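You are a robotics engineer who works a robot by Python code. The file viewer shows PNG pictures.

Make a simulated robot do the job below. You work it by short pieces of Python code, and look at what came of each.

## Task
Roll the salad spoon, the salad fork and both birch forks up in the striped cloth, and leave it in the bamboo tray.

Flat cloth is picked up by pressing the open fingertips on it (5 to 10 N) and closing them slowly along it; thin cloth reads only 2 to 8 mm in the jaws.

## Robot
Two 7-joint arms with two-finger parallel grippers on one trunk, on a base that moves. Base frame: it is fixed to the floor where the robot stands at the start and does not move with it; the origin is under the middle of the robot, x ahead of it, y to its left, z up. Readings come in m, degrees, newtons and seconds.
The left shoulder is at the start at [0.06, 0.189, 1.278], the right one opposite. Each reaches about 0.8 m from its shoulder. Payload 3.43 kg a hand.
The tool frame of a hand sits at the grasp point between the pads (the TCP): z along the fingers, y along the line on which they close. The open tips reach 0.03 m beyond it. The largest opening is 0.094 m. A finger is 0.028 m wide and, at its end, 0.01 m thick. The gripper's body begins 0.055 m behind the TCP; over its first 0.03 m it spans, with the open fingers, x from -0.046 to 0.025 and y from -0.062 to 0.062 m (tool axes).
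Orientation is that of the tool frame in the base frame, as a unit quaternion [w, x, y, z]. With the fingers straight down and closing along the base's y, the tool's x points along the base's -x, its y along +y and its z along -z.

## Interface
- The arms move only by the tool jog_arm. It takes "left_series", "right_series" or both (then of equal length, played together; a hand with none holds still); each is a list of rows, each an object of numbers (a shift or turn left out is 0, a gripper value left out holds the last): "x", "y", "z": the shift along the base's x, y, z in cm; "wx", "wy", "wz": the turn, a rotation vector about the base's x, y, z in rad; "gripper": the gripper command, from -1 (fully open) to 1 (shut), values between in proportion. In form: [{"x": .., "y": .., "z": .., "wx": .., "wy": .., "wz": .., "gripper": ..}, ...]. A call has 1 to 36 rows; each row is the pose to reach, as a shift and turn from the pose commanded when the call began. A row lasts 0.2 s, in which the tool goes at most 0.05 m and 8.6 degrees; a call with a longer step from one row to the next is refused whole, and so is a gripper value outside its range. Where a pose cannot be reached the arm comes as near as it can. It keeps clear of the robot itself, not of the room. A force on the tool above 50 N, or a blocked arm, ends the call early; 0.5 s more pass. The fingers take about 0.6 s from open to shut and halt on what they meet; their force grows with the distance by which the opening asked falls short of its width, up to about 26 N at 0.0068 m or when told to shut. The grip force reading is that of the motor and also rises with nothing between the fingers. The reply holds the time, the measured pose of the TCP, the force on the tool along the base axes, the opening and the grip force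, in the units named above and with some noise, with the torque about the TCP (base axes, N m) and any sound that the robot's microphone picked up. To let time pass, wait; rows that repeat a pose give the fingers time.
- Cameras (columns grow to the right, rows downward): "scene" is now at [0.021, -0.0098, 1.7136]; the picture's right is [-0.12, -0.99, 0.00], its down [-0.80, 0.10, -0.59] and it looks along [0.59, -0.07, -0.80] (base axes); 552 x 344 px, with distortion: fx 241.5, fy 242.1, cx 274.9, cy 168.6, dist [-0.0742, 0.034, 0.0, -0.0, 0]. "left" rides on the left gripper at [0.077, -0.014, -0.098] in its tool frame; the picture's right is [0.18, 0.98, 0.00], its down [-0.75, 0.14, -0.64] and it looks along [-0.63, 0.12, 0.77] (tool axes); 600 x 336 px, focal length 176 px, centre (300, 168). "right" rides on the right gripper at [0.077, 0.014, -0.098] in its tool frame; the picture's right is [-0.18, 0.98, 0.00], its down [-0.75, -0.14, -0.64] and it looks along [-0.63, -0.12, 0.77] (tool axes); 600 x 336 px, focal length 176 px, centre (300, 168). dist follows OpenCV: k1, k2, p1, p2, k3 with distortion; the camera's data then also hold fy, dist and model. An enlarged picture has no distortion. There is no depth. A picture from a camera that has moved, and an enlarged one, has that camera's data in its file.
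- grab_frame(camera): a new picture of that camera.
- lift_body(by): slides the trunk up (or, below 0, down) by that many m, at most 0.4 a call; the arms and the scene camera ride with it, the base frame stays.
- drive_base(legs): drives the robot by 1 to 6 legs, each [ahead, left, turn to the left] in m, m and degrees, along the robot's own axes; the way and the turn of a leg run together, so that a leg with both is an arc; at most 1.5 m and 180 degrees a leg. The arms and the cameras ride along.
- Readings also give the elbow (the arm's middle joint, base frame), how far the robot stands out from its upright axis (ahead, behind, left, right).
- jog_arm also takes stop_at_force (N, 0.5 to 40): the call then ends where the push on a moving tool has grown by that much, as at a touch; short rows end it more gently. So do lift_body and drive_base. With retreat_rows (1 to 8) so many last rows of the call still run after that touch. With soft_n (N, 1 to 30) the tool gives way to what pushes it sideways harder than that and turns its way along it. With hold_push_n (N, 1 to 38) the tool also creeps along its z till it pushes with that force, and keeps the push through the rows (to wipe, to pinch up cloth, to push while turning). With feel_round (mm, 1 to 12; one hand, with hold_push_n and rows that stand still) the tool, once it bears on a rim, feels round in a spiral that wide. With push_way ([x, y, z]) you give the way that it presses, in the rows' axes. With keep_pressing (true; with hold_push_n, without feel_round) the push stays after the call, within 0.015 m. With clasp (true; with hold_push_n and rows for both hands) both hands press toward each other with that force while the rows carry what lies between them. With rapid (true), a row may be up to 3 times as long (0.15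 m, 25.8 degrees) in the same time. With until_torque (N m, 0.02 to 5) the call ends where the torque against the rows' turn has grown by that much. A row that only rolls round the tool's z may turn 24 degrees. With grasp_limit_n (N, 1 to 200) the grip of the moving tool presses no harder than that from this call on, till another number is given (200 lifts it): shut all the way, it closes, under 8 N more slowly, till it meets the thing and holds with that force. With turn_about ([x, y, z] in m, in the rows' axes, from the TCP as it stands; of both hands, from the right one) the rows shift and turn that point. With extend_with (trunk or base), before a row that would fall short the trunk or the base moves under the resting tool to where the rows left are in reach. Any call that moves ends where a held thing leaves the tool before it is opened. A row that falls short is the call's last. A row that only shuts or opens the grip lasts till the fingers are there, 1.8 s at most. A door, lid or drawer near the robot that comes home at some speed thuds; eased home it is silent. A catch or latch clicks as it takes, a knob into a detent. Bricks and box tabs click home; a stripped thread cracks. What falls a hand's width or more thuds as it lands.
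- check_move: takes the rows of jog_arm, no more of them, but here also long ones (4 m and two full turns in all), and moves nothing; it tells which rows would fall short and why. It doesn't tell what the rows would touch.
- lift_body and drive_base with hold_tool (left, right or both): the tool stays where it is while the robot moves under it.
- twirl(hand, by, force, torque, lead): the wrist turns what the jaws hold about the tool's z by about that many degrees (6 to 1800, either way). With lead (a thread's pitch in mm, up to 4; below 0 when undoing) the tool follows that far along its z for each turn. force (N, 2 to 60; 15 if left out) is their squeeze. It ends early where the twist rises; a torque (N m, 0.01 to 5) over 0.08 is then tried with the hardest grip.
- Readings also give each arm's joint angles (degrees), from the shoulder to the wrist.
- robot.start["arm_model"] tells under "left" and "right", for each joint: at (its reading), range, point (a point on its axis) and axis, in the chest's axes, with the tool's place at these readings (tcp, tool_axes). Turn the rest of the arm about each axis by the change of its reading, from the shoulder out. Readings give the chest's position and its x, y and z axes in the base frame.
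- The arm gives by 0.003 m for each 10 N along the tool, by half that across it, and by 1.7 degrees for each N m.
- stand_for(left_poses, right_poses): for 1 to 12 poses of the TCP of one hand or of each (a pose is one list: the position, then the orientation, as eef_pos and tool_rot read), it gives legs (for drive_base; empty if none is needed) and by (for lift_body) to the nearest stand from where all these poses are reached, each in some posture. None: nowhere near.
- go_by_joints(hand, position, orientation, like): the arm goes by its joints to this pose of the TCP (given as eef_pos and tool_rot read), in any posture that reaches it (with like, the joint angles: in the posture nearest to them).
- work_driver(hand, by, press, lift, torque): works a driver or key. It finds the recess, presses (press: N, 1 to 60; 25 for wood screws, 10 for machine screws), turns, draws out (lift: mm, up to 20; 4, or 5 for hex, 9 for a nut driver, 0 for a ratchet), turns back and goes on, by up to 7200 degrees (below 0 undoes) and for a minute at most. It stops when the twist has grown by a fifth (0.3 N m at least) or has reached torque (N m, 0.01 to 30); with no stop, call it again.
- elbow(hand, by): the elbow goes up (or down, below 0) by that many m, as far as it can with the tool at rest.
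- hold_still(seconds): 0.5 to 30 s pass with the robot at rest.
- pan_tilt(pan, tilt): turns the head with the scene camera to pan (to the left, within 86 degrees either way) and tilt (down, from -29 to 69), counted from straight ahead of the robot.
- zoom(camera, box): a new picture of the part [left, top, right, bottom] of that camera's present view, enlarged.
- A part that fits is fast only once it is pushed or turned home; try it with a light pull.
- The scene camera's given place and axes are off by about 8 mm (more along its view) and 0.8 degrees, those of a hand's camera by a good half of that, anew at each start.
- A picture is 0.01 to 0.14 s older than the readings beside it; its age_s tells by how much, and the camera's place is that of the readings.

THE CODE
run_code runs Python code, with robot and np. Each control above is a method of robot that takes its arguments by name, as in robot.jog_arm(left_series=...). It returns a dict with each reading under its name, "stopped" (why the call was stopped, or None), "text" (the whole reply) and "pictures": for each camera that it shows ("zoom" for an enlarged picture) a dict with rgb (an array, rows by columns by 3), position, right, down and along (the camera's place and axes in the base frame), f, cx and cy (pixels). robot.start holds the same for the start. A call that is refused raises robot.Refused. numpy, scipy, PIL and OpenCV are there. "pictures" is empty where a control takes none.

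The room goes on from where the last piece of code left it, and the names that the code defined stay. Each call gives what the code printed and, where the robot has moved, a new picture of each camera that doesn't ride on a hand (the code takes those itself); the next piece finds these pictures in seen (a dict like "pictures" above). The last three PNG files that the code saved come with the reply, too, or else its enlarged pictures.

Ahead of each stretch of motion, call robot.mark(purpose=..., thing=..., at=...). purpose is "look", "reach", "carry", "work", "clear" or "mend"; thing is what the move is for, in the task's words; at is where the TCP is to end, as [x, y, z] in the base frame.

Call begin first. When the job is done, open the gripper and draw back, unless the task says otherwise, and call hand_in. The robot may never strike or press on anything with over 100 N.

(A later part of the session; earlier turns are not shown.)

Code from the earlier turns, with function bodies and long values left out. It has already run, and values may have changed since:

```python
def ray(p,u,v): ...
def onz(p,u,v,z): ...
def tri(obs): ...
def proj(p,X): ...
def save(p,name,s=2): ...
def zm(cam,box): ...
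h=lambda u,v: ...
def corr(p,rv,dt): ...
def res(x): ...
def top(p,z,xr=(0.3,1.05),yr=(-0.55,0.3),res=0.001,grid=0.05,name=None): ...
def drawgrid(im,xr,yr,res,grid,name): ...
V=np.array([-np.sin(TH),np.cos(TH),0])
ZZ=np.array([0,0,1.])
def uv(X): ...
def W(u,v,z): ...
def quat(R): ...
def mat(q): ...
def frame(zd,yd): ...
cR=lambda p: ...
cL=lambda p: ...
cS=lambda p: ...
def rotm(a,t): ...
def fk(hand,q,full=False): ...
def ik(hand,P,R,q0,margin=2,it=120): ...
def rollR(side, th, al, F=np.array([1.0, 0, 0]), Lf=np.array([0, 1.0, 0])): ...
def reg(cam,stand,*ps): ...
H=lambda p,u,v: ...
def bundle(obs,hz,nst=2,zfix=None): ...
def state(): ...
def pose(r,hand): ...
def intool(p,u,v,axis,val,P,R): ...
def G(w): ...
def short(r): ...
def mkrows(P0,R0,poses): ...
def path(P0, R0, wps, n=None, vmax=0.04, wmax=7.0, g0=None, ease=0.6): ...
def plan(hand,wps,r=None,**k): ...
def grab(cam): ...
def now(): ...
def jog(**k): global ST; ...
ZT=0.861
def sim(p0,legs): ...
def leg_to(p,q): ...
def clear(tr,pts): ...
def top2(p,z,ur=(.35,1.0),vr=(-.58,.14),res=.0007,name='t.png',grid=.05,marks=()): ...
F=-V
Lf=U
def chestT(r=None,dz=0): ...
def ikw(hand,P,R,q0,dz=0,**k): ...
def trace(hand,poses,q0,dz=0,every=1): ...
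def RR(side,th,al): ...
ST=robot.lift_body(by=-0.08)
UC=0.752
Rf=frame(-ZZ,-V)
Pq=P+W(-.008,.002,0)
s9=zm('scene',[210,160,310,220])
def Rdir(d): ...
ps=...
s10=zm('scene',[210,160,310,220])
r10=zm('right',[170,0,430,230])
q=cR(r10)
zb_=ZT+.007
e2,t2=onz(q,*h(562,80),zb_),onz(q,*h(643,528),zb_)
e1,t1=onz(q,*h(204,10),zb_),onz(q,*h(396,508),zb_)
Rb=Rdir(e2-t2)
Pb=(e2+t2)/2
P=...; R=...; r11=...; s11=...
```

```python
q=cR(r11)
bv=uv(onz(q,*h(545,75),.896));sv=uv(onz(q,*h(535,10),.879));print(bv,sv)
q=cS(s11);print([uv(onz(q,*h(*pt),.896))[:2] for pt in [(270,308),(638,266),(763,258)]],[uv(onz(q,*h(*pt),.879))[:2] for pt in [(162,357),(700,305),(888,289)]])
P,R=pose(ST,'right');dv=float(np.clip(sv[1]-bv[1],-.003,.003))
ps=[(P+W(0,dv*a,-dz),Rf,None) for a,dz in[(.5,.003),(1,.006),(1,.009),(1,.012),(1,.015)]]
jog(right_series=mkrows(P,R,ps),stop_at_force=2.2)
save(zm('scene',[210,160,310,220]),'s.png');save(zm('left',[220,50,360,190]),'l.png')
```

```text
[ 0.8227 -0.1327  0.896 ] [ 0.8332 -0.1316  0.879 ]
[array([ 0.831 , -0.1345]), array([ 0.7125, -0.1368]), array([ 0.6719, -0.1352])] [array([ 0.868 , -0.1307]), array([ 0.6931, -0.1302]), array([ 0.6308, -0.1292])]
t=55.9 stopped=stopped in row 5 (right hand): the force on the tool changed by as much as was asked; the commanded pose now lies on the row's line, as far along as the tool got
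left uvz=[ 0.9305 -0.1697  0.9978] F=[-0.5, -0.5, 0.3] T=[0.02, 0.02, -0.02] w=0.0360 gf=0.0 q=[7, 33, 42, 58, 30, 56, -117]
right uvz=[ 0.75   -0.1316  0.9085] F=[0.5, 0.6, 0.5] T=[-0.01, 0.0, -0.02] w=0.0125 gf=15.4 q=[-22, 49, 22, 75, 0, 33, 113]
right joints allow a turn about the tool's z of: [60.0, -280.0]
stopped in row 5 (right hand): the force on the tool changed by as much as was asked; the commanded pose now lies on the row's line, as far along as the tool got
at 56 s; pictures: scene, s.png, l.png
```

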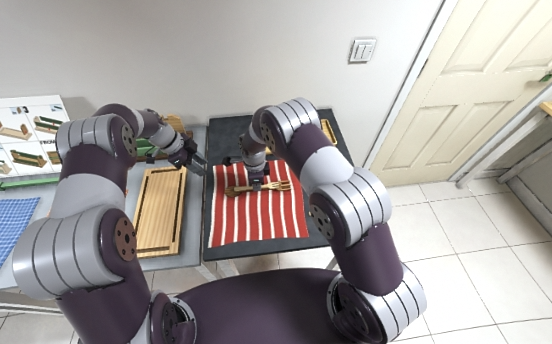

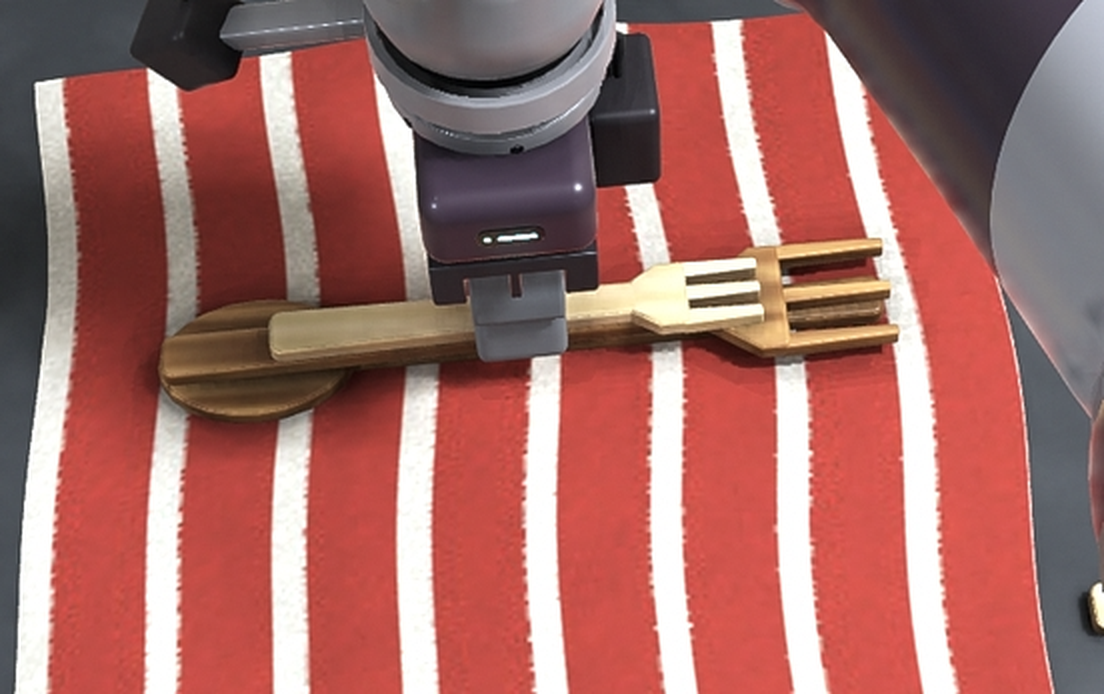

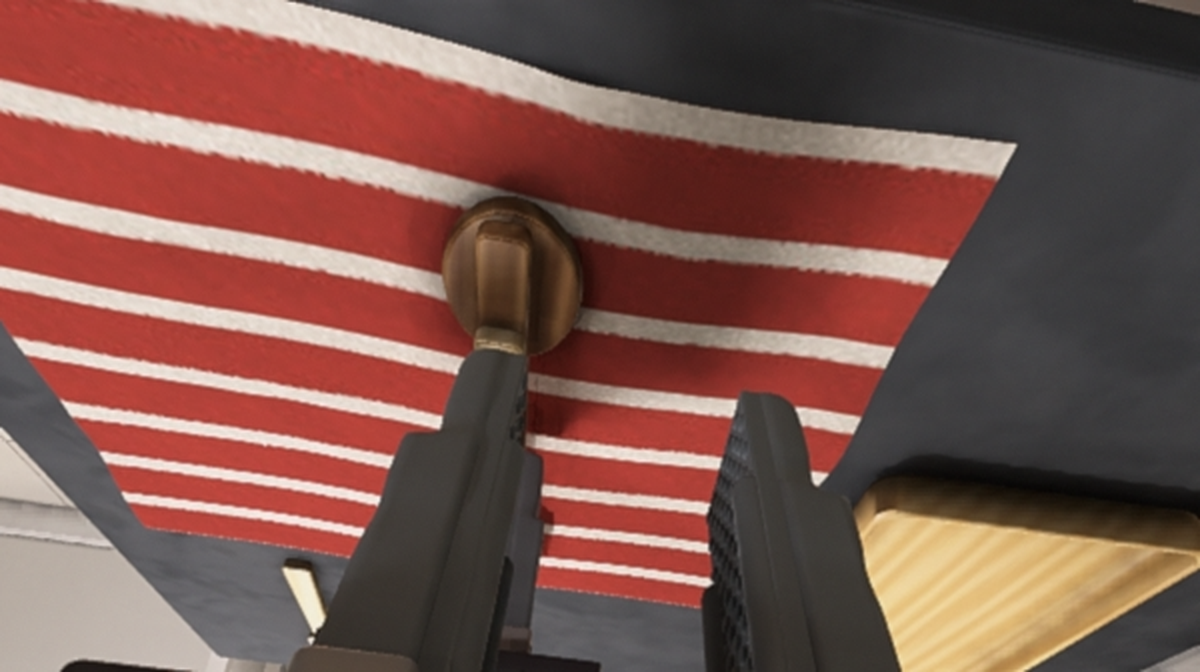

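```python
P,R=pose(ST,'right')
Rb=Rdir(e1-t1);Pb=(e1+t1)/2;Pb[2]=ZT+.03+.002
robot.mark(purpose='reach',thing='birch fork',at=[float(a) for a in Pb])
ps=[(P,R,G(.018)),(P,R,G(.028))]+path(P,R,[(P+.032*ZZ,R,G(.032)),(W(.60,-.06,.96),Rb,G(.034)),(Pb+W(.003,0,.04),Rb,G(.034)),(Pb+.01*ZZ,Rb,G(.034))],g0=G(.028))+[(Pb+.004*ZZ,Rb,G(.033)),(Pb,Rb,G(.032))]
jog(right_series=mkrows(P,R,ps))
P,R=pose(ST,'right');r12=zm('right',[170,0,430,230]);save(r12,'r.png')
if abs(ST['right_ft_force'][2])<6:
    jog(right_series=mkrows(P,R,[(P,R,G(w)) for w in(.022,.01,0)]),grasp_limit_n=15)
if .008<ST['right_grip_width']<.018:
    P,R=pose(ST,'right');Pf=W(UC-.001,-.1322,.916)
    robot.mark(purpose='carry',thing='birch fork',at=[float(a) for a in Pf])
    jog(right_series=plan('right',[(P+W(.015,-.005,.04),R,None),(W(.67,-.10,.965),Rf,None),(Pf+W(-.005,0,.03),Rf,None),(Pf+.01*ZZ,Rf,None)],vmax=.04))
    s11=zm('scene',[210,160,310,220]);save(s11,'s.png');r11=zm('right',[170,0,430,230]);save(r11,'a.png')
```

```text
t=60.8 stopped=None
left uvz=[ 0.9303 -0.1687  0.9987] F=[0.5, 0.7, 0.4] T=[0.0, 0.0, 0.01] w=0.0360 gf=0.1 q=[7, 33, 42, 58, 30, 56, -117]
right uvz=[ 0.5022 -0.0115  0.8927] F=[0.6, 0.5, -0.2] T=[0.01, -0.01, 0.01] w=0.0320 gf=0.1 q=[14, 30, 39, 103, 0, 8, 79]
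right joints allow a turn about the tool's z of: [90.0, -250.0]
t=62.3 stopped=None
left uvz=[ 0.9302 -0.1686  0.9988] F=[0.6, 0.8, 0.6] T=[-0.01, 0.0, 0.05] w=0.0360 gf=0.1 q=[7, 33, 42, 58, 30, 56, -117]
right uvz=[ 0.5023 -0.011   0.8924] F=[0.8, -0.2, -0.2] T=[0.02, -0.03, 0.01] w=0.0127 gf=15.7 q=[14, 30, 40, 103, 0, 8, 79]
right joints allow a turn about the tool's z of: [90.0, -250.0]
t=65.5 stopped=None
left uvz=[ 0.9309 -0.1705  0.9981] F=[-0.8, -0.5, -0.7] T=[0.01, -0.02, 0.03] w=0.0360 gf=0.0 q=[7, 33, 42, 58, 30, 56, -117]
right uvz=[ 0.7506 -0.1344  0.924 ] F=[-0.8, 0.3, -0.1] T=[0.0, -0.02, 0.0] w=0.0127 gf=15.5 q=[-22, 47, 23, 76, 0, 35, 113]
right joints allow a turn about the tool's z of: [60.0, -280.0]
at 65 s; pictures: scene, r.png, s.png, a.png
```

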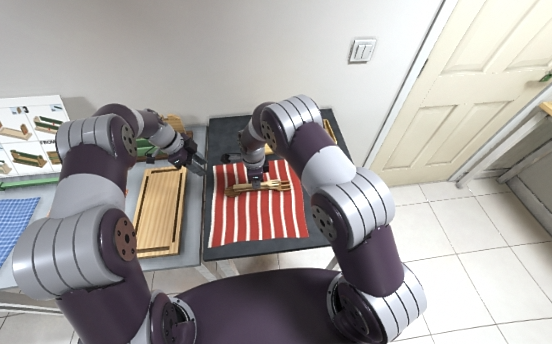

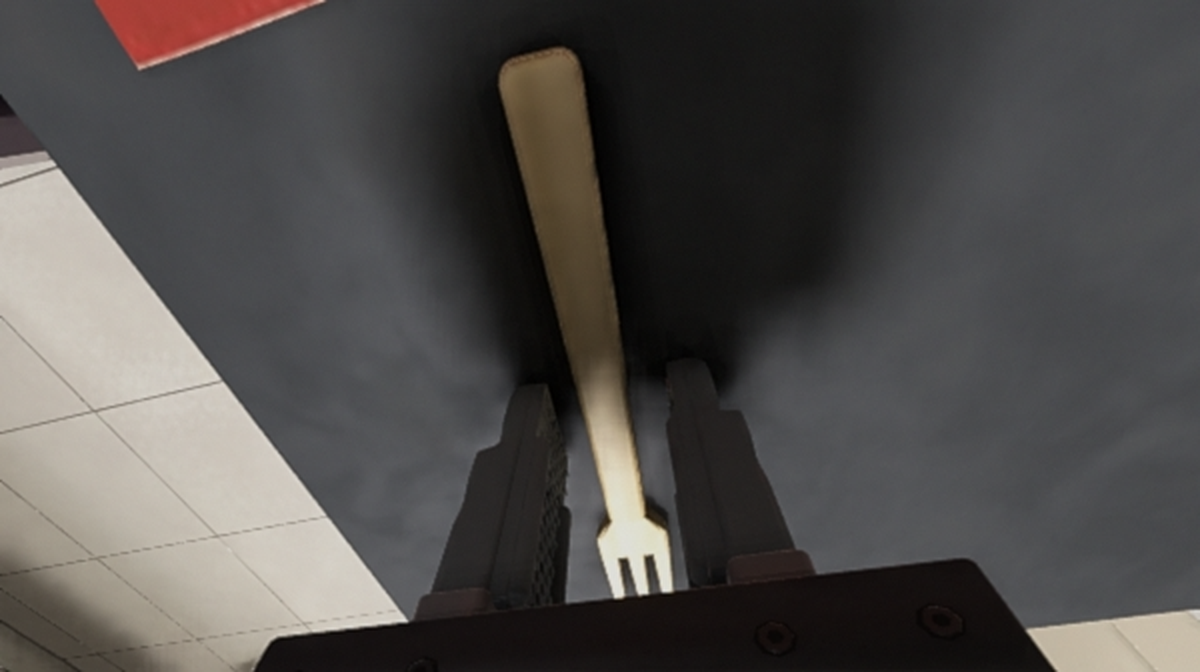

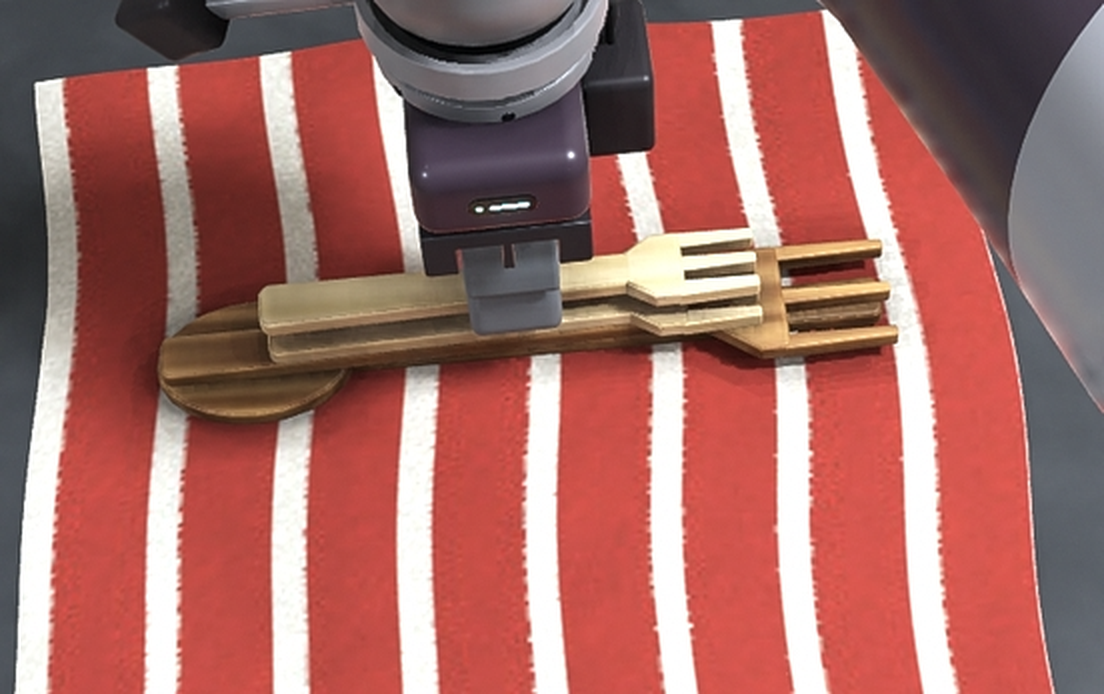

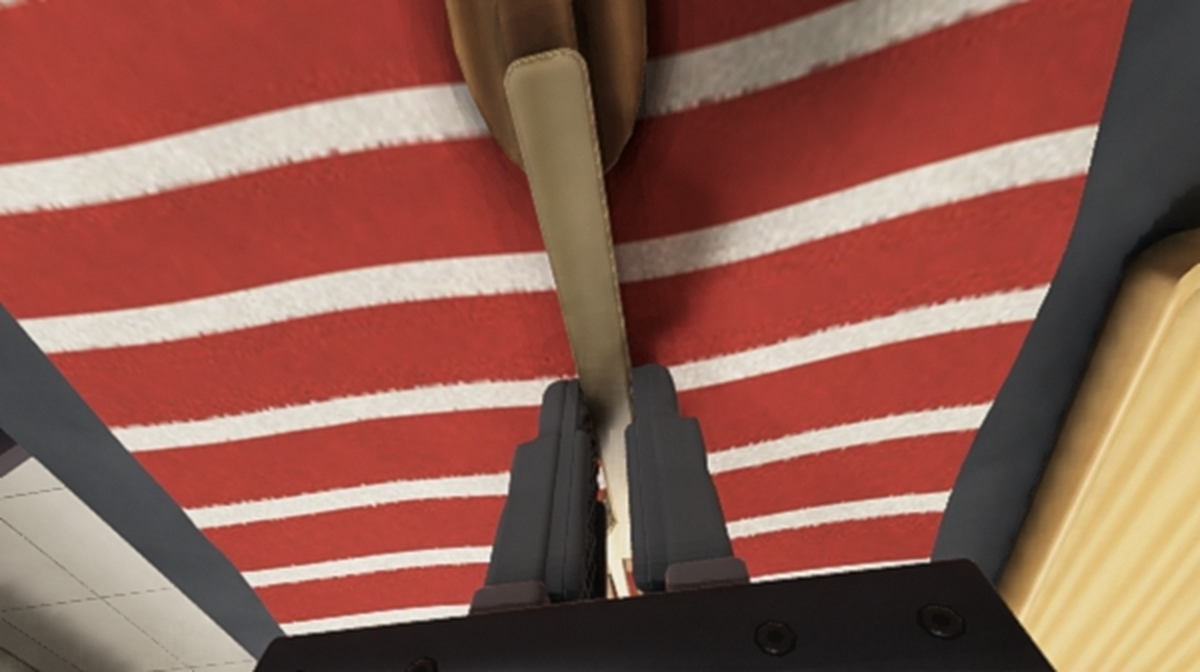

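```python
P,R=pose(ST,'right')
ps=[(P+W(0,0,-dz),Rf,None) for dz in(.003,.006,.009,.012,.015)]
jog(right_series=mkrows(P,R,ps),stop_at_force=2.2)
P,R=pose(ST,'right')
robot.mark(purpose='clear',thing='birch fork',at=[float(a) for a in W(.60,-.17,1.01)])
ps=[(P,R,G(.018)),(P,R,G(.028))]+path(P,R,[(P+.032*ZZ,R,G(.032)),(W(.60,-.17,1.01),R,G(.038))],g0=G(.028))
jog(right_series=mkrows(P,R,ps))
s13=zm('scene',[195,130,335,260]);save(s13,'s.png');top2(cS(s13),ZT+.001,ur=(.55,.95),vr=(-.32,.1),res=.0006);
save(zm('right',[100,0,500,230]),'r.png')
```

```text
t=66.9 stopped=stopped in row 5 (right hand): the force on the tool changed by as much as was asked; the commanded pose now lies on the row's line, as far along as the tool got
left uvz=[ 0.9309 -0.1706  0.9981] F=[0.2, 1.2, 0.6] T=[0.03, 0.04, 0.0] w=0.0360 gf=0.0 q=[7, 33, 42, 58, 30, 56, -117]
right uvz=[ 0.7489 -0.1349  0.9162] F=[-0.3, -0.5, 0.6] T=[0.02, 0.0, -0.03] w=0.0127 gf=15.4 q=[-22, 48, 23, 75, 0, 34, 113]
right joints allow a turn about the tool's z of: [60.0, -280.0]
stopped in row 5 (right hand): the force on the tool changed by as much as was asked; the commanded pose now lies on the row's line, as far along as the tool got
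t=70.4 stopped=None
left uvz=[ 0.9304 -0.1704  0.9982] F=[0.0, 0.2, -1.0] T=[0.0, 0.02, 0.0] w=0.0360 gf=0.0 q=[7, 33, 42, 58, 30, 56, -117]
right uvz=[ 0.5976 -0.1663  1.0114] F=[-0.1, 0.1, -0.4] T=[-0.02, 0.05, 0.05] w=0.0377 gf=0.0 q=[-2, 36, 20, 80, 0, 44, 93]
right joints allow a turn about the tool's z of: [80.0, -260.0]
at 70 s; pictures: scene, s.png, t.png, r.png
```

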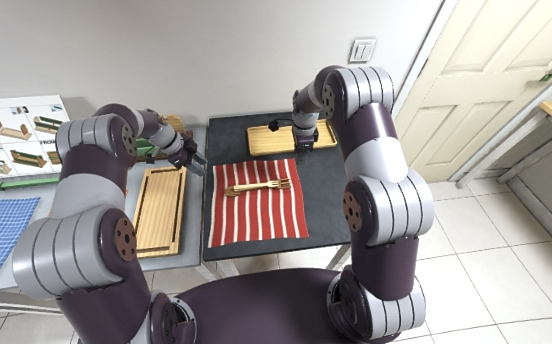

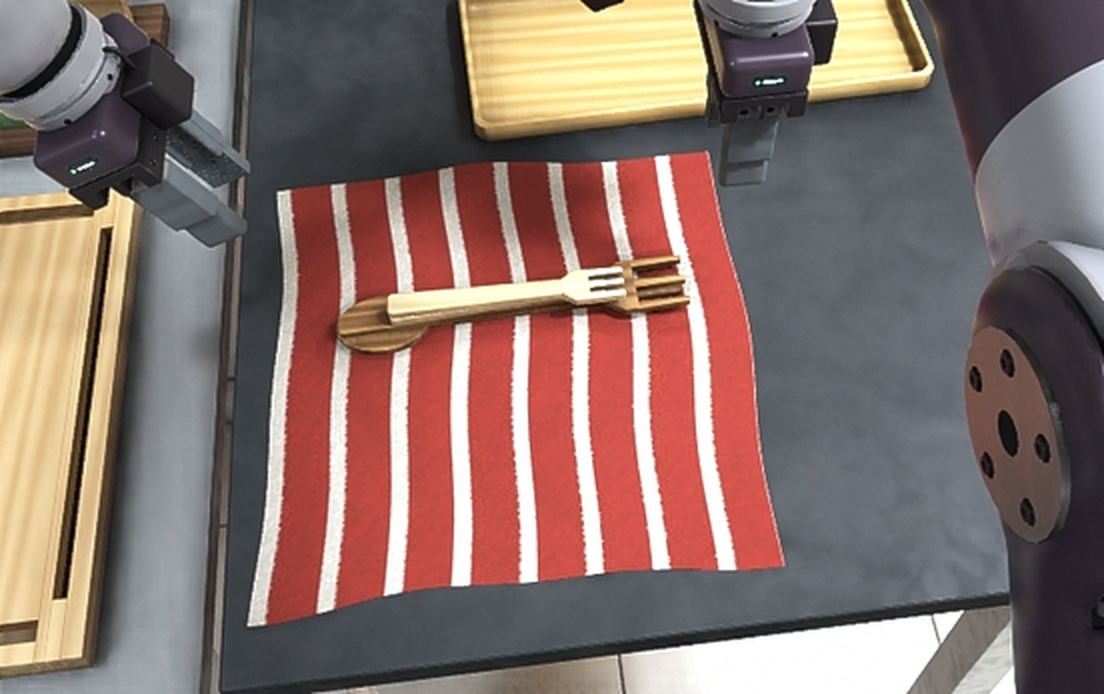

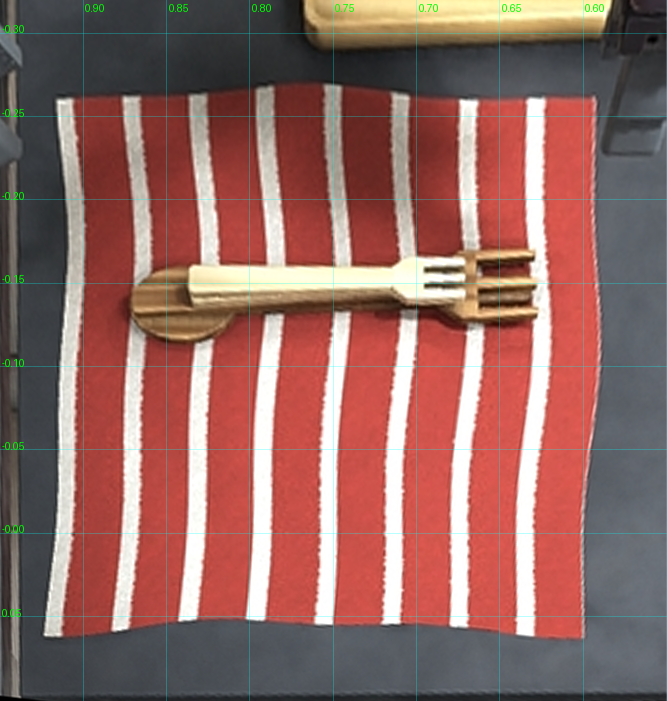

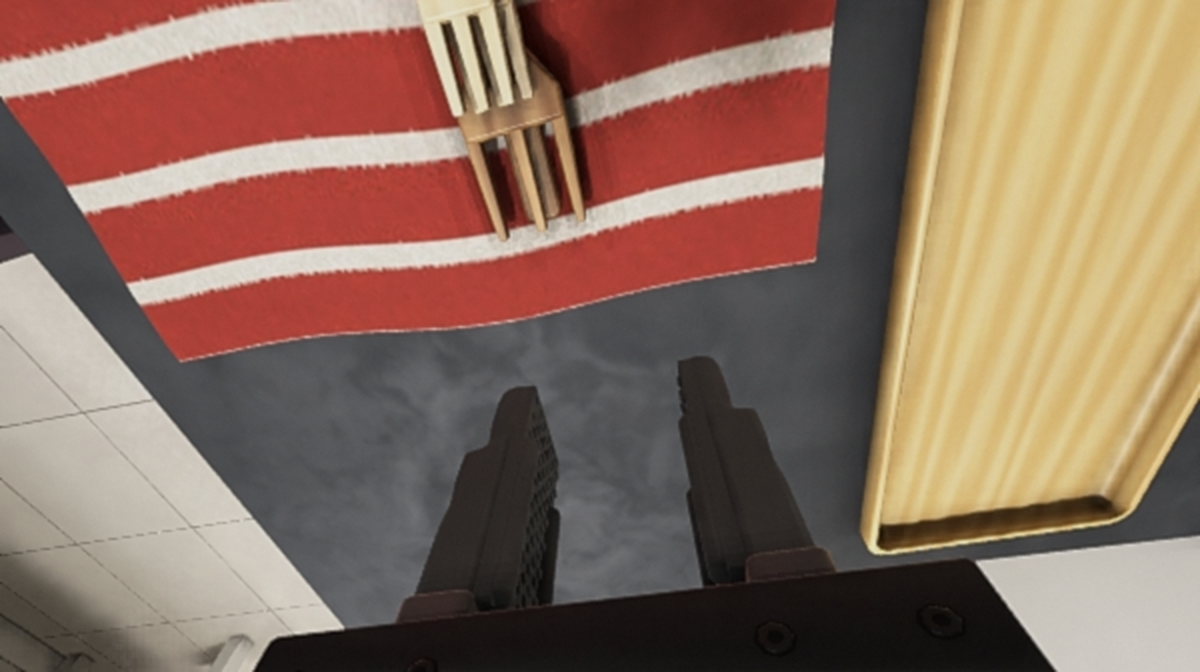

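```python
SG={'left':1,'right':-1}
def tipPose(side,du,v,z,th,al,back=.03):
    R=RR(side,th,al);return W(UC+SG[side]*du,v,ZT+z)-back*R[:,2],R
LIKE={}
for side in('left','right'):
    P,R=tipPose(side,.085,-.235,.06,0,16)
    q,e=ikw(side,P,R,[-5,62,18,48,-155,-50,78]);LIKE[side]=q;print(side,np.round(q),e)
    seq=[(.085,-.24,.004,0,16),(.085,-.221,.004,0,16),(.085,-.2,.04,10,18),(.085,-.17,.062,22,20),(.085,-.14,.064,35,22),(.085,-.118,.052,47,24),(.085,-.108,.042,55,25),(.07,-.1,.08,25,25),(.06,-.133,.05,-10,25),(.06,-.133,.005,-15,25),(.06,-.13,.02,10,25),(.06,-.13,.02,35,25),(.06,-.13,.03,60,25),(.06,-.13,.05,85,25)]
    trace(side,[tipPose(side,*a) for a in seq],q)
```

```text
left [  -6.   59.   17.   50. -160.  -53.   83.] 1.4769177666548513e-05
0 [-6, 69, 16, 44, -159, -51, 82] 
1 [-6, 63, 21, 50, -158, -47, 80] 
2 [-6, 43, 34, 66, -144, -30, 63] 
3 [-6, 20, 61, 68, -113, -20, 29] 
4 [-5, -2, 93, 60, -71, -21, -16] 
5 [-5, 1, 93, 72, -35, -39, -59] 
6 [-4, 9, 93, 73, -28, -54, -71] 
7 [-6, 14, 54, 95, -68, -25, -19] 
8 [-6, 60, 1, 86, -144, -47, 69] 
9 [-6, 70, 0, 77, -146, -52, 72] 
10 [-7, 48, 18, 96, -102, -24, 19] 
11 [-8, 25, 62, 83, -39, -34, -50] 
12 [-10, 25, 80, 75, -20, -63, -76] 
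13 [-11, 39, 87, 58, -15, -90, -89] 
right [  -2.   57.   19.   53. -159.  -52.   80.] 3.2978608595581335e-05
0 [-2, 66, 18, 47, -159, -49, 79] 
1 [-2, 61, 23, 52, -157, -45, 77] 
2 [-2, 41, 36, 67, -143, -30, 60] 
3 [-1, 18, 63, 69, -111, -21, 25] 
4 [0, -4, 93, 63, -71, -22, -19] 
5 [1, 0, 93, 74, -38, -41, -59] 
6 [2, 8, 93, 75, -32, -55, -71] 
7 [-1, 12, 55, 97, -69, -26, -21] 
8 [-2, 58, 2, 88, -144, -47, 66] 
9 [-1, 68, 1, 79, -146, -51, 70] 
10 [-2, 47, 20, 97, -101, -25, 15] 
11 [-3, 24, 63, 84, -42, -35, -50] 
12 [-4, 24, 81, 76, -23, -64, -77] 
13 [-5, 38, 89, 59, -19, -91, -90]
at 70 s; pictures: none, as the robot has not moved
```

```python
HOV={}
ok=True
for side in('left','right'):
    P,R=tipPose(side,.085,-.235,.07,0,16);q,e=ikw(side,P,R,LIKE[side]);HOV[side]=(P,R,q)
    c,A=chestT();q0=np.array(ST[side+'_joint angles']);out=[]
    for a in np.linspace(0,1,9):
        T,Rt=fk(side,q0+(q-q0)*a);T=c+A@T;Rt=A@Rt
        out.append((uv(T+.03*Rt[:,2]).round(2).tolist(),round(float((T+Rt@[.09,0,-.098])[2]),2)))
    print(side,out)
    ok&=min(o[0][2] for o in out)>.91
if ok:
  for side in('right','left'):
    P,R,q=HOV[side]
    robot.mark(purpose='reach',thing='far edge of the striped cloth',at=[float(a) for a in tipPose(side,.085,-.24,.004,0,16)[0]])
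    ST=robot.go_by_joints(hand=side,position=[float(a) for a in P],orientation=quat(R),like=[float(a) for a in q]);short(ST)
  l14=zm('left',[130,0,470,230]);r14=zm('right',[130,0,470,230]);save(l14,'l.png');save(r14,'r.png')
```

```text
left [([0.92, -0.17, 0.97], 1.05), ([0.99, -0.21, 0.95], 1.07), ([1.03, -0.27, 0.96], 1.09), ([1.02, -0.34, 1.0], 1.1), ([0.97, -0.39, 1.02], 1.1), ([0.9, -0.4, 1.03], 1.08), ([0.83, -0.36, 1.0], 1.06), ([0.81, -0.3, 0.97], 1.03), ([0.84, -0.23, 0.93], 1.03)]
right [([0.6, -0.17, 0.98], 1.11), ([0.56, -0.24, 0.99], 1.09), ([0.55, -0.3, 1.01], 1.07), ([0.58, -0.36, 1.03], 1.06), ([0.63, -0.38, 1.03], 1.05), ([0.67, -0.37, 1.02], 1.04), ([0.7, -0.34, 1.0], 1.03), ([0.7, -0.29, 0.96], 1.03), ([0.67, -0.23, 0.93], 1.03)]
t=73.8 stopped=None
left uvz=[ 0.9304 -0.1705  0.9982] F=[-0.1, 0.3, -0.3] T=[-0.01, 0.01, -0.01] w=0.0360 gf=0.1 q=[7, 34, 40, 59, 31, 55, -118]
right uvz=[ 0.6592 -0.236   0.9599] F=[-0.1, -0.1, 0.1] T=[-0.01, 0.0, 0.02] w=0.0377 gf=0.1 q=[-2, 56, 18, 55, -160, -52, 81]
t=78.5 stopped=None
left uvz=[ 0.8444 -0.2353  0.9597] F=[-0.5, 0.3, -0.6] T=[-0.02, -0.04, 0.04] w=0.0360 gf=0.0 q=[-6, 60, 10, 57, -160, -52, 83]
right uvz=[ 0.6589 -0.2361  0.96  ] F=[0.5, -1.0, 0.1] T=[0.02, 0.01, 0.01] w=0.0377 gf=0.0 q=[-2, 55, 19, 54, -160, -53, 81]
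at 79 s; pictures: scene, l.png, r.png
```

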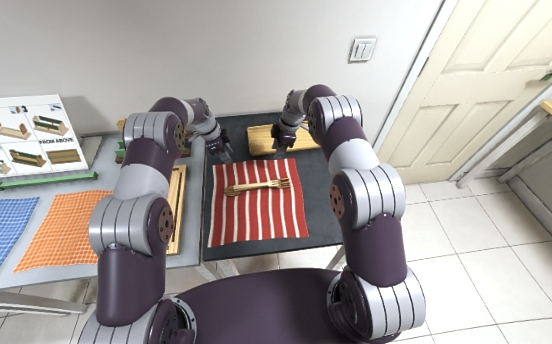

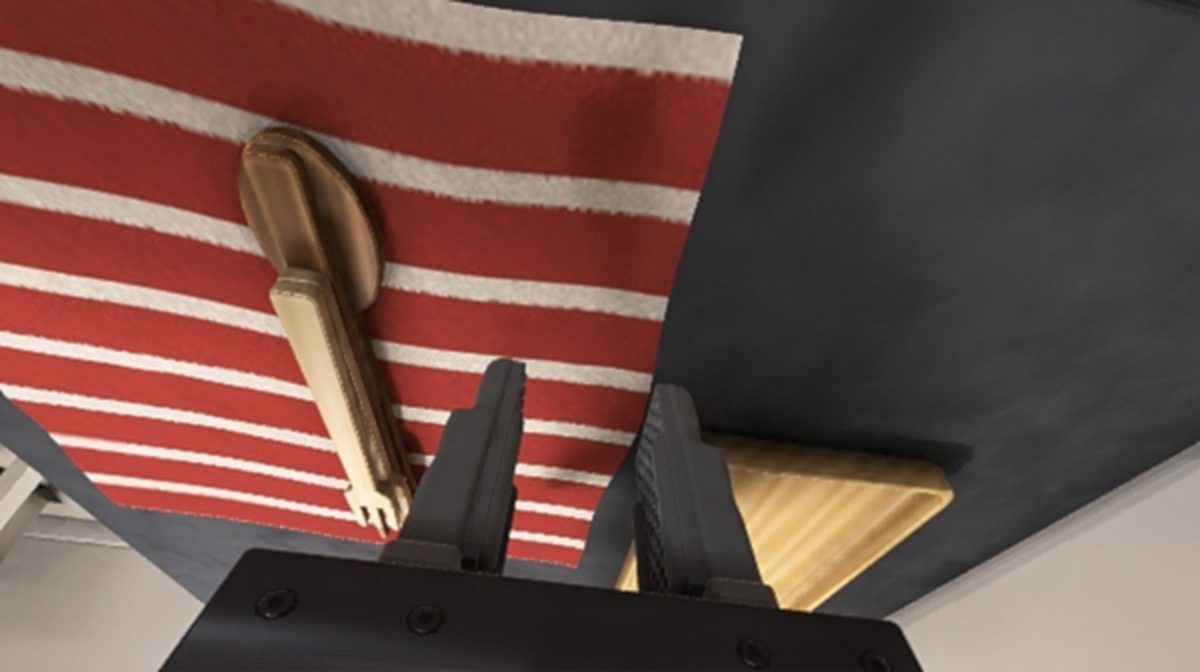

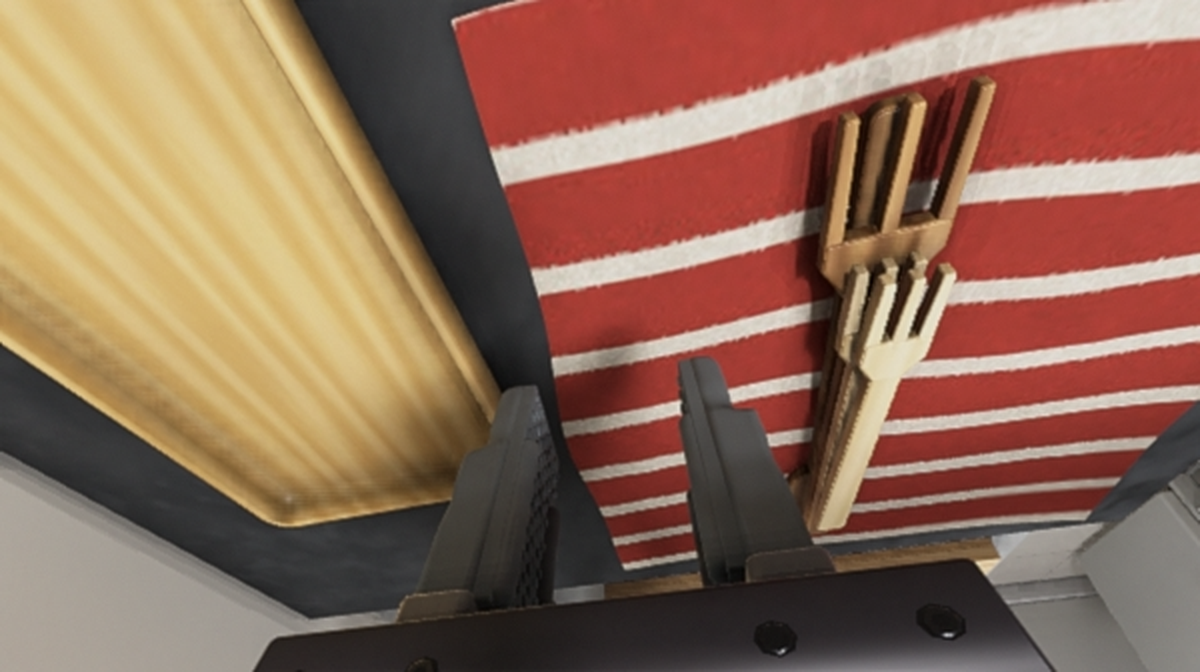

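```python
Lp=[(743,35),(728,82),(701,190),(691,224),(668,297),(663,322),(653,374),(649,392),(637,433),(610,479),(593,511),(578,569)]
Rp_=[(453,21),(490,149),(504,185),(530,270),(539,296),(550,358),(553,376),(561,422),(564,436),(577,472),(600,506),(624,569)]
print([uv(onz(cL(l14),*h(*p),ZT+.001))[:2].tolist() for p in Lp])
print([uv(onz(cR(r14),*h(*p),ZT+.001))[:2].tolist() for p in Rp_])
for a,b in[((743,35),(624,569)),((578,569),(453,21)),((637,433),(561,422)),((653,374),(582,482))]:
    X,e=tri([(cL(l14),*h(*a)),(cR(r14),*h(*b))]);print(uv(X),e)
save(zm('right',[215,0,335,110]),'a.png')
```

```text
[[0.9136, -0.2613], [0.9034, -0.2612], [0.8747, -0.2634], [0.8635, -0.2637], [0.8345, -0.2639], [0.823, -0.2652], [0.7951, -0.2683], [0.7838, -0.2694], [0.7542, -0.2706], [0.7111, -0.2646], [0.6741, -0.2606], [0.5876, -0.2628]]
[[0.5914, -0.2602], [0.6209, -0.2611], [0.6314, -0.2603], [0.6612, -0.2606], [0.6722, -0.2603], [0.7023, -0.2639], [0.7125, -0.2652], [0.7426, -0.2689], [0.7531, -0.2699], [0.7846, -0.2699], [0.8221, -0.2635], [0.913, -0.2612]]
[ 0.9135 -0.2613  0.8618] [0.0001, 0.0001]
[ 0.5912 -0.2612  0.8635] [0.0013, 0.0013]
[ 0.7485 -0.2711  0.8567] [0.0008, 0.0008]
[ 0.7948 -0.2688  0.8618] [0.0004, 0.0004]
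at 79 s; pictures: a.png
```

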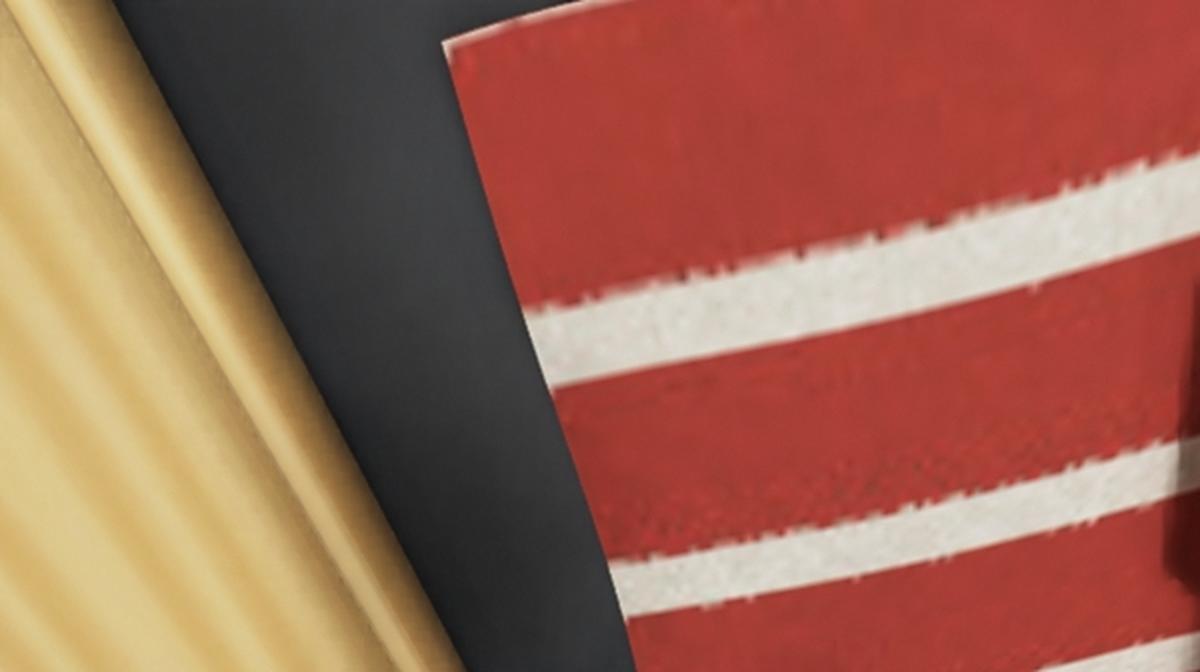

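```python
def plan2(wl,wr,r=None,**k):
    r=r or ST
    a=plan('left',wl,r,**k);b=plan('right',wr,r,**k);n=max(len(a),len(b))
    if len(a)!=n:a=plan('left',wl,r,n=n,**k)
    if len(b)!=n:b=plan('right',wr,r,n=n,**k)
    return dict(left_series=a,right_series=b)
def tips(r=None):
    r=r or ST
    for sd in('left','right'):
        P,R=pose(r,sd);z=R[:,2];t=P+.03*z
        print(sd,'tip',uv(t)-[0,0,ZT],'th %.1f al %.1f'%(np.degrees(np.arctan2(z@F,-z[2])),np.degrees(np.arcsin(-SG[sd]*z@Lf))),'w',r[sd+'_grip_width'])
EV={'left':-.240,'right':-.2365}
robot.mark(purpose='reach',thing='far edge of the striped cloth',at=[float(a) for a in tipPose('right',.08,-.2365,.004,0,16)[0]])
jog(**plan2([(*tipPose('left',.08,EV['left'],.009,0,16),G(.036))],[(*tipPose('right',.08,EV['right'],.009,0,16),G(.036))],vmax=.018));tips()
robot.mark(purpose='work',thing='far edge of the striped cloth',at=[float(a) for a in tipPose('right',.08,-.22,.004,0,16)[0]])
def still(n,g): return [dict(x=0.,y=0.,z=0.,gripper=g) for _ in range(n)]
rows=still(5,G(.036))
for w in np.linspace(.036,0,10)[1:]:
    d=V*(.036-max(w,.004))/2*100;rows.append(dict(x=float(d[0]),y=float(d[1]),z=0.,gripper=G(w)))
rows+=[dict(rows[-1])]*2
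jog(left_series=rows,right_series=rows,hold_push_n=7,push_way=[0,0,-1],grasp_limit_n=200);tips()
def look(tag=''):
    global lv,rv,sv_
    lv=zm('left',[130,20,470,230]);rv=zm('right',[130,20,470,230]);sv_=zm('scene',[195,135,325,255])
    save(lv,'l.png');save(rv,'r.png');save(sv_,'s.png')
look()
```

```text
t=79.9 stopped=None
left uvz=[ 0.8415 -0.2392  0.8985] F=[0.4, 0.1, 0.7] T=[0.03, 0.0, -0.01] w=0.0360 gf=0.1 q=[-7, 70, 10, 51, -159, -50, 82]
right uvz=[ 0.6626 -0.2368  0.8991] F=[-0.1, 0.2, -0.2] T=[-0.02, 0.04, 0.01] w=0.0367 gf=0.1 q=[-3, 63, 19, 50, -158, -48, 79]
left joints allow a turn about the tool's z of: [250.0, -90.0]
right joints allow a turn about the tool's z of: [90.0, -250.0]
left tip [ 0.8332 -0.2392  0.0087] th 0.0 al 16.1 w 0.036
right tip [ 0.6709 -0.2369  0.0093] th 0.0 al 15.9 w 0.0367
t=83.3 stopped=None
left uvz=[ 0.8412 -0.2251  0.8931] F=[-0.6, -1.7, 5.4] T=[-0.04, 0.02, -0.04] w=0.0070 gf=17.3 q=[-7, 66, 13, 55, -158, -46, 80]
right uvz=[ 0.6633 -0.2223  0.8942] F=[0.4, -0.3, 9.4] T=[-0.02, 0.05, 0.02] w=0.0074 gf=16.8 q=[-3, 60, 22, 54, -157, -45, 77]
left joints allow a turn about the tool's z of: [250.0, -90.0]
right joints allow a turn about the tool's z of: [90.0, -250.0]
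left tip [ 0.8328 -0.2251  0.0033] th 0.0 al 16.2 w 0.007
right tip [ 0.6716 -0.2224  0.0044] th 0.3 al 16.0 w 0.0074
at 83 s; pictures: scene, l.png, r.png, s.png
```

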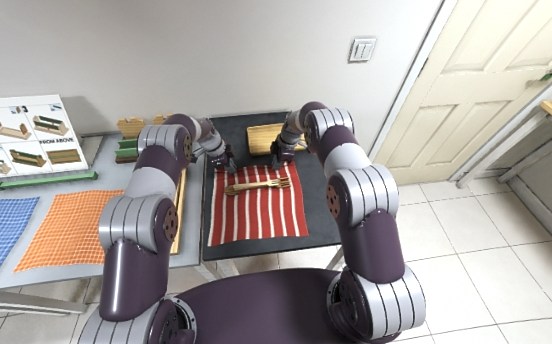

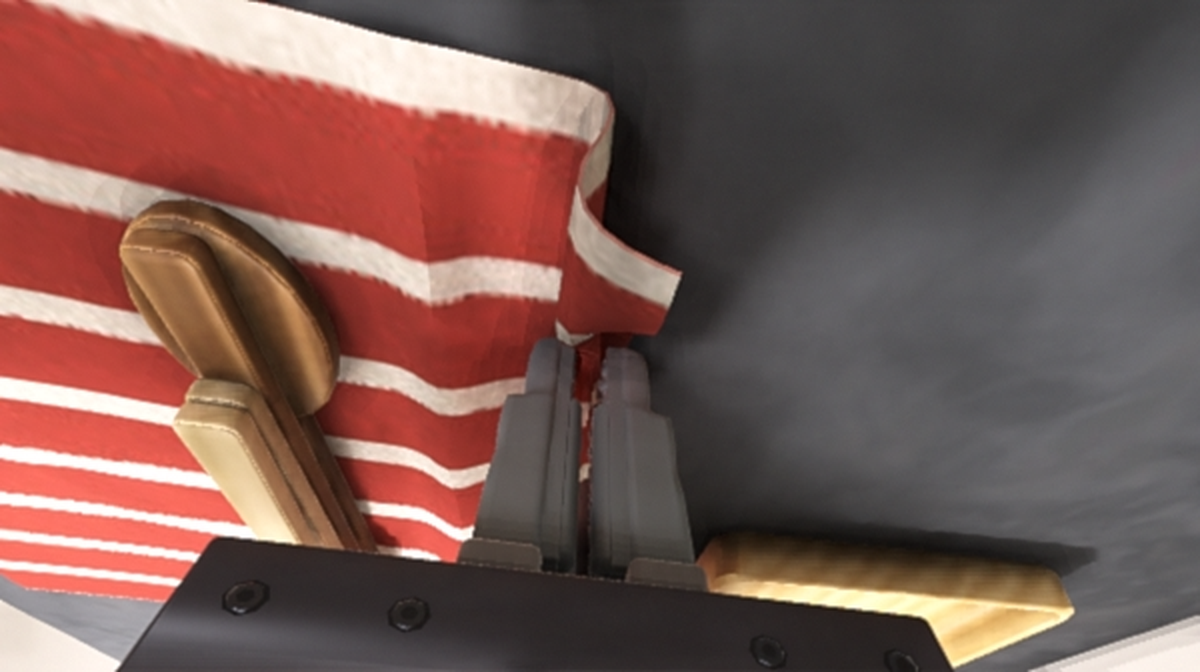

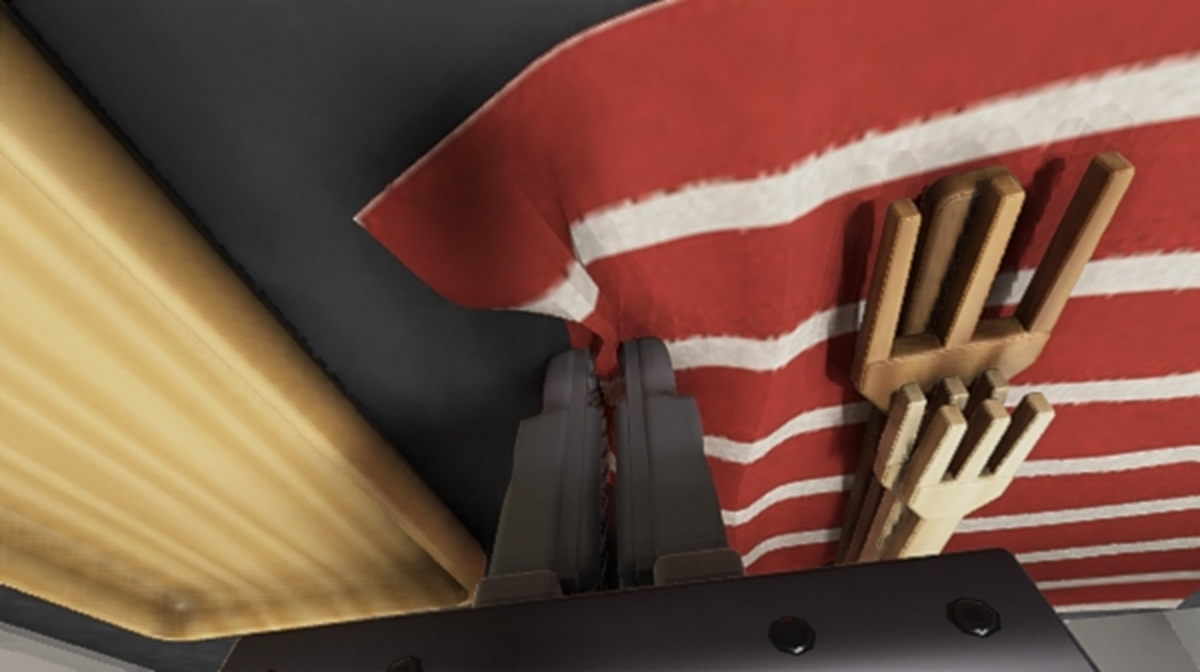

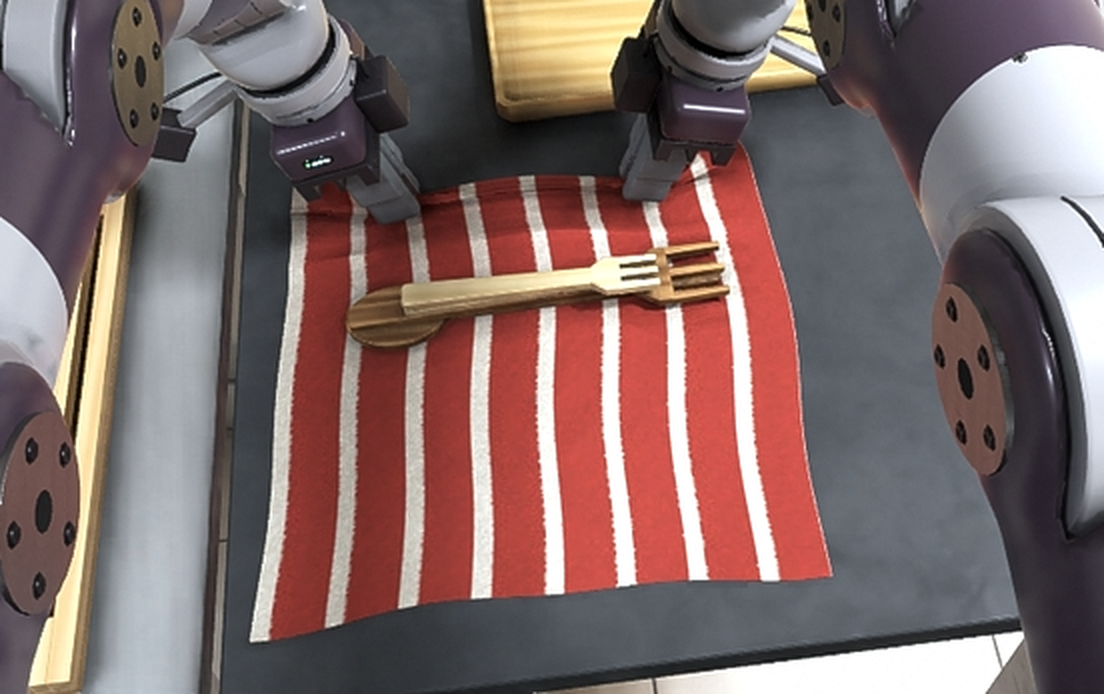

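```python
arc=[(-.216,.02,3,17),(-.198,.044,10,18),(-.17,.064,22,20),(-.14,.067,35,22),(-.118,.056,47,24),(-.108,.046,55,25)]
robot.mark(purpose='work',thing='striped cloth: edge over the pile',at=[float(a) for a in tipPose('right',.08,*arc[-1])[0]])
k=plan2([(*tipPose('left',.081,*a),None) for a in arc],[(*tipPose('right',.0805,*a),None) for a in arc],vmax=.014,wmax=5)
print(len(k['left_series']),robot.check_move(**k)['text'])
jog(**k);tips();look()
```

```text
16 every row is in reach
t=86.9 stopped=None
left uvz=[ 0.8449 -0.0867  0.9212] F=[0.2, 0.7, 0.1] T=[0.0, -0.01, 0.0] w=0.0023 gf=4.4 q=[-6, 7, 96, 70, -27, -52, -70]
right uvz=[ 0.6581 -0.0852  0.9184] F=[1.2, 0.5, 0.2] T=[-0.02, -0.01, 0.0] w=0.0024 gf=3.8 q=[1, 7, 96, 72, -31, -54, -71]
left joints allow a turn about the tool's z of: [100.0, -250.0]
right joints allow a turn about the tool's z of: [250.0, -100.0]
left tip [ 0.8325 -0.109   0.0444] th 54.7 al 24.4 w 0.0023
right tip [ 0.6706 -0.1074  0.0416] th 54.5 al 24.6 w 0.0024
at 87 s; pictures: scene, l.png, r.png, s.png
```

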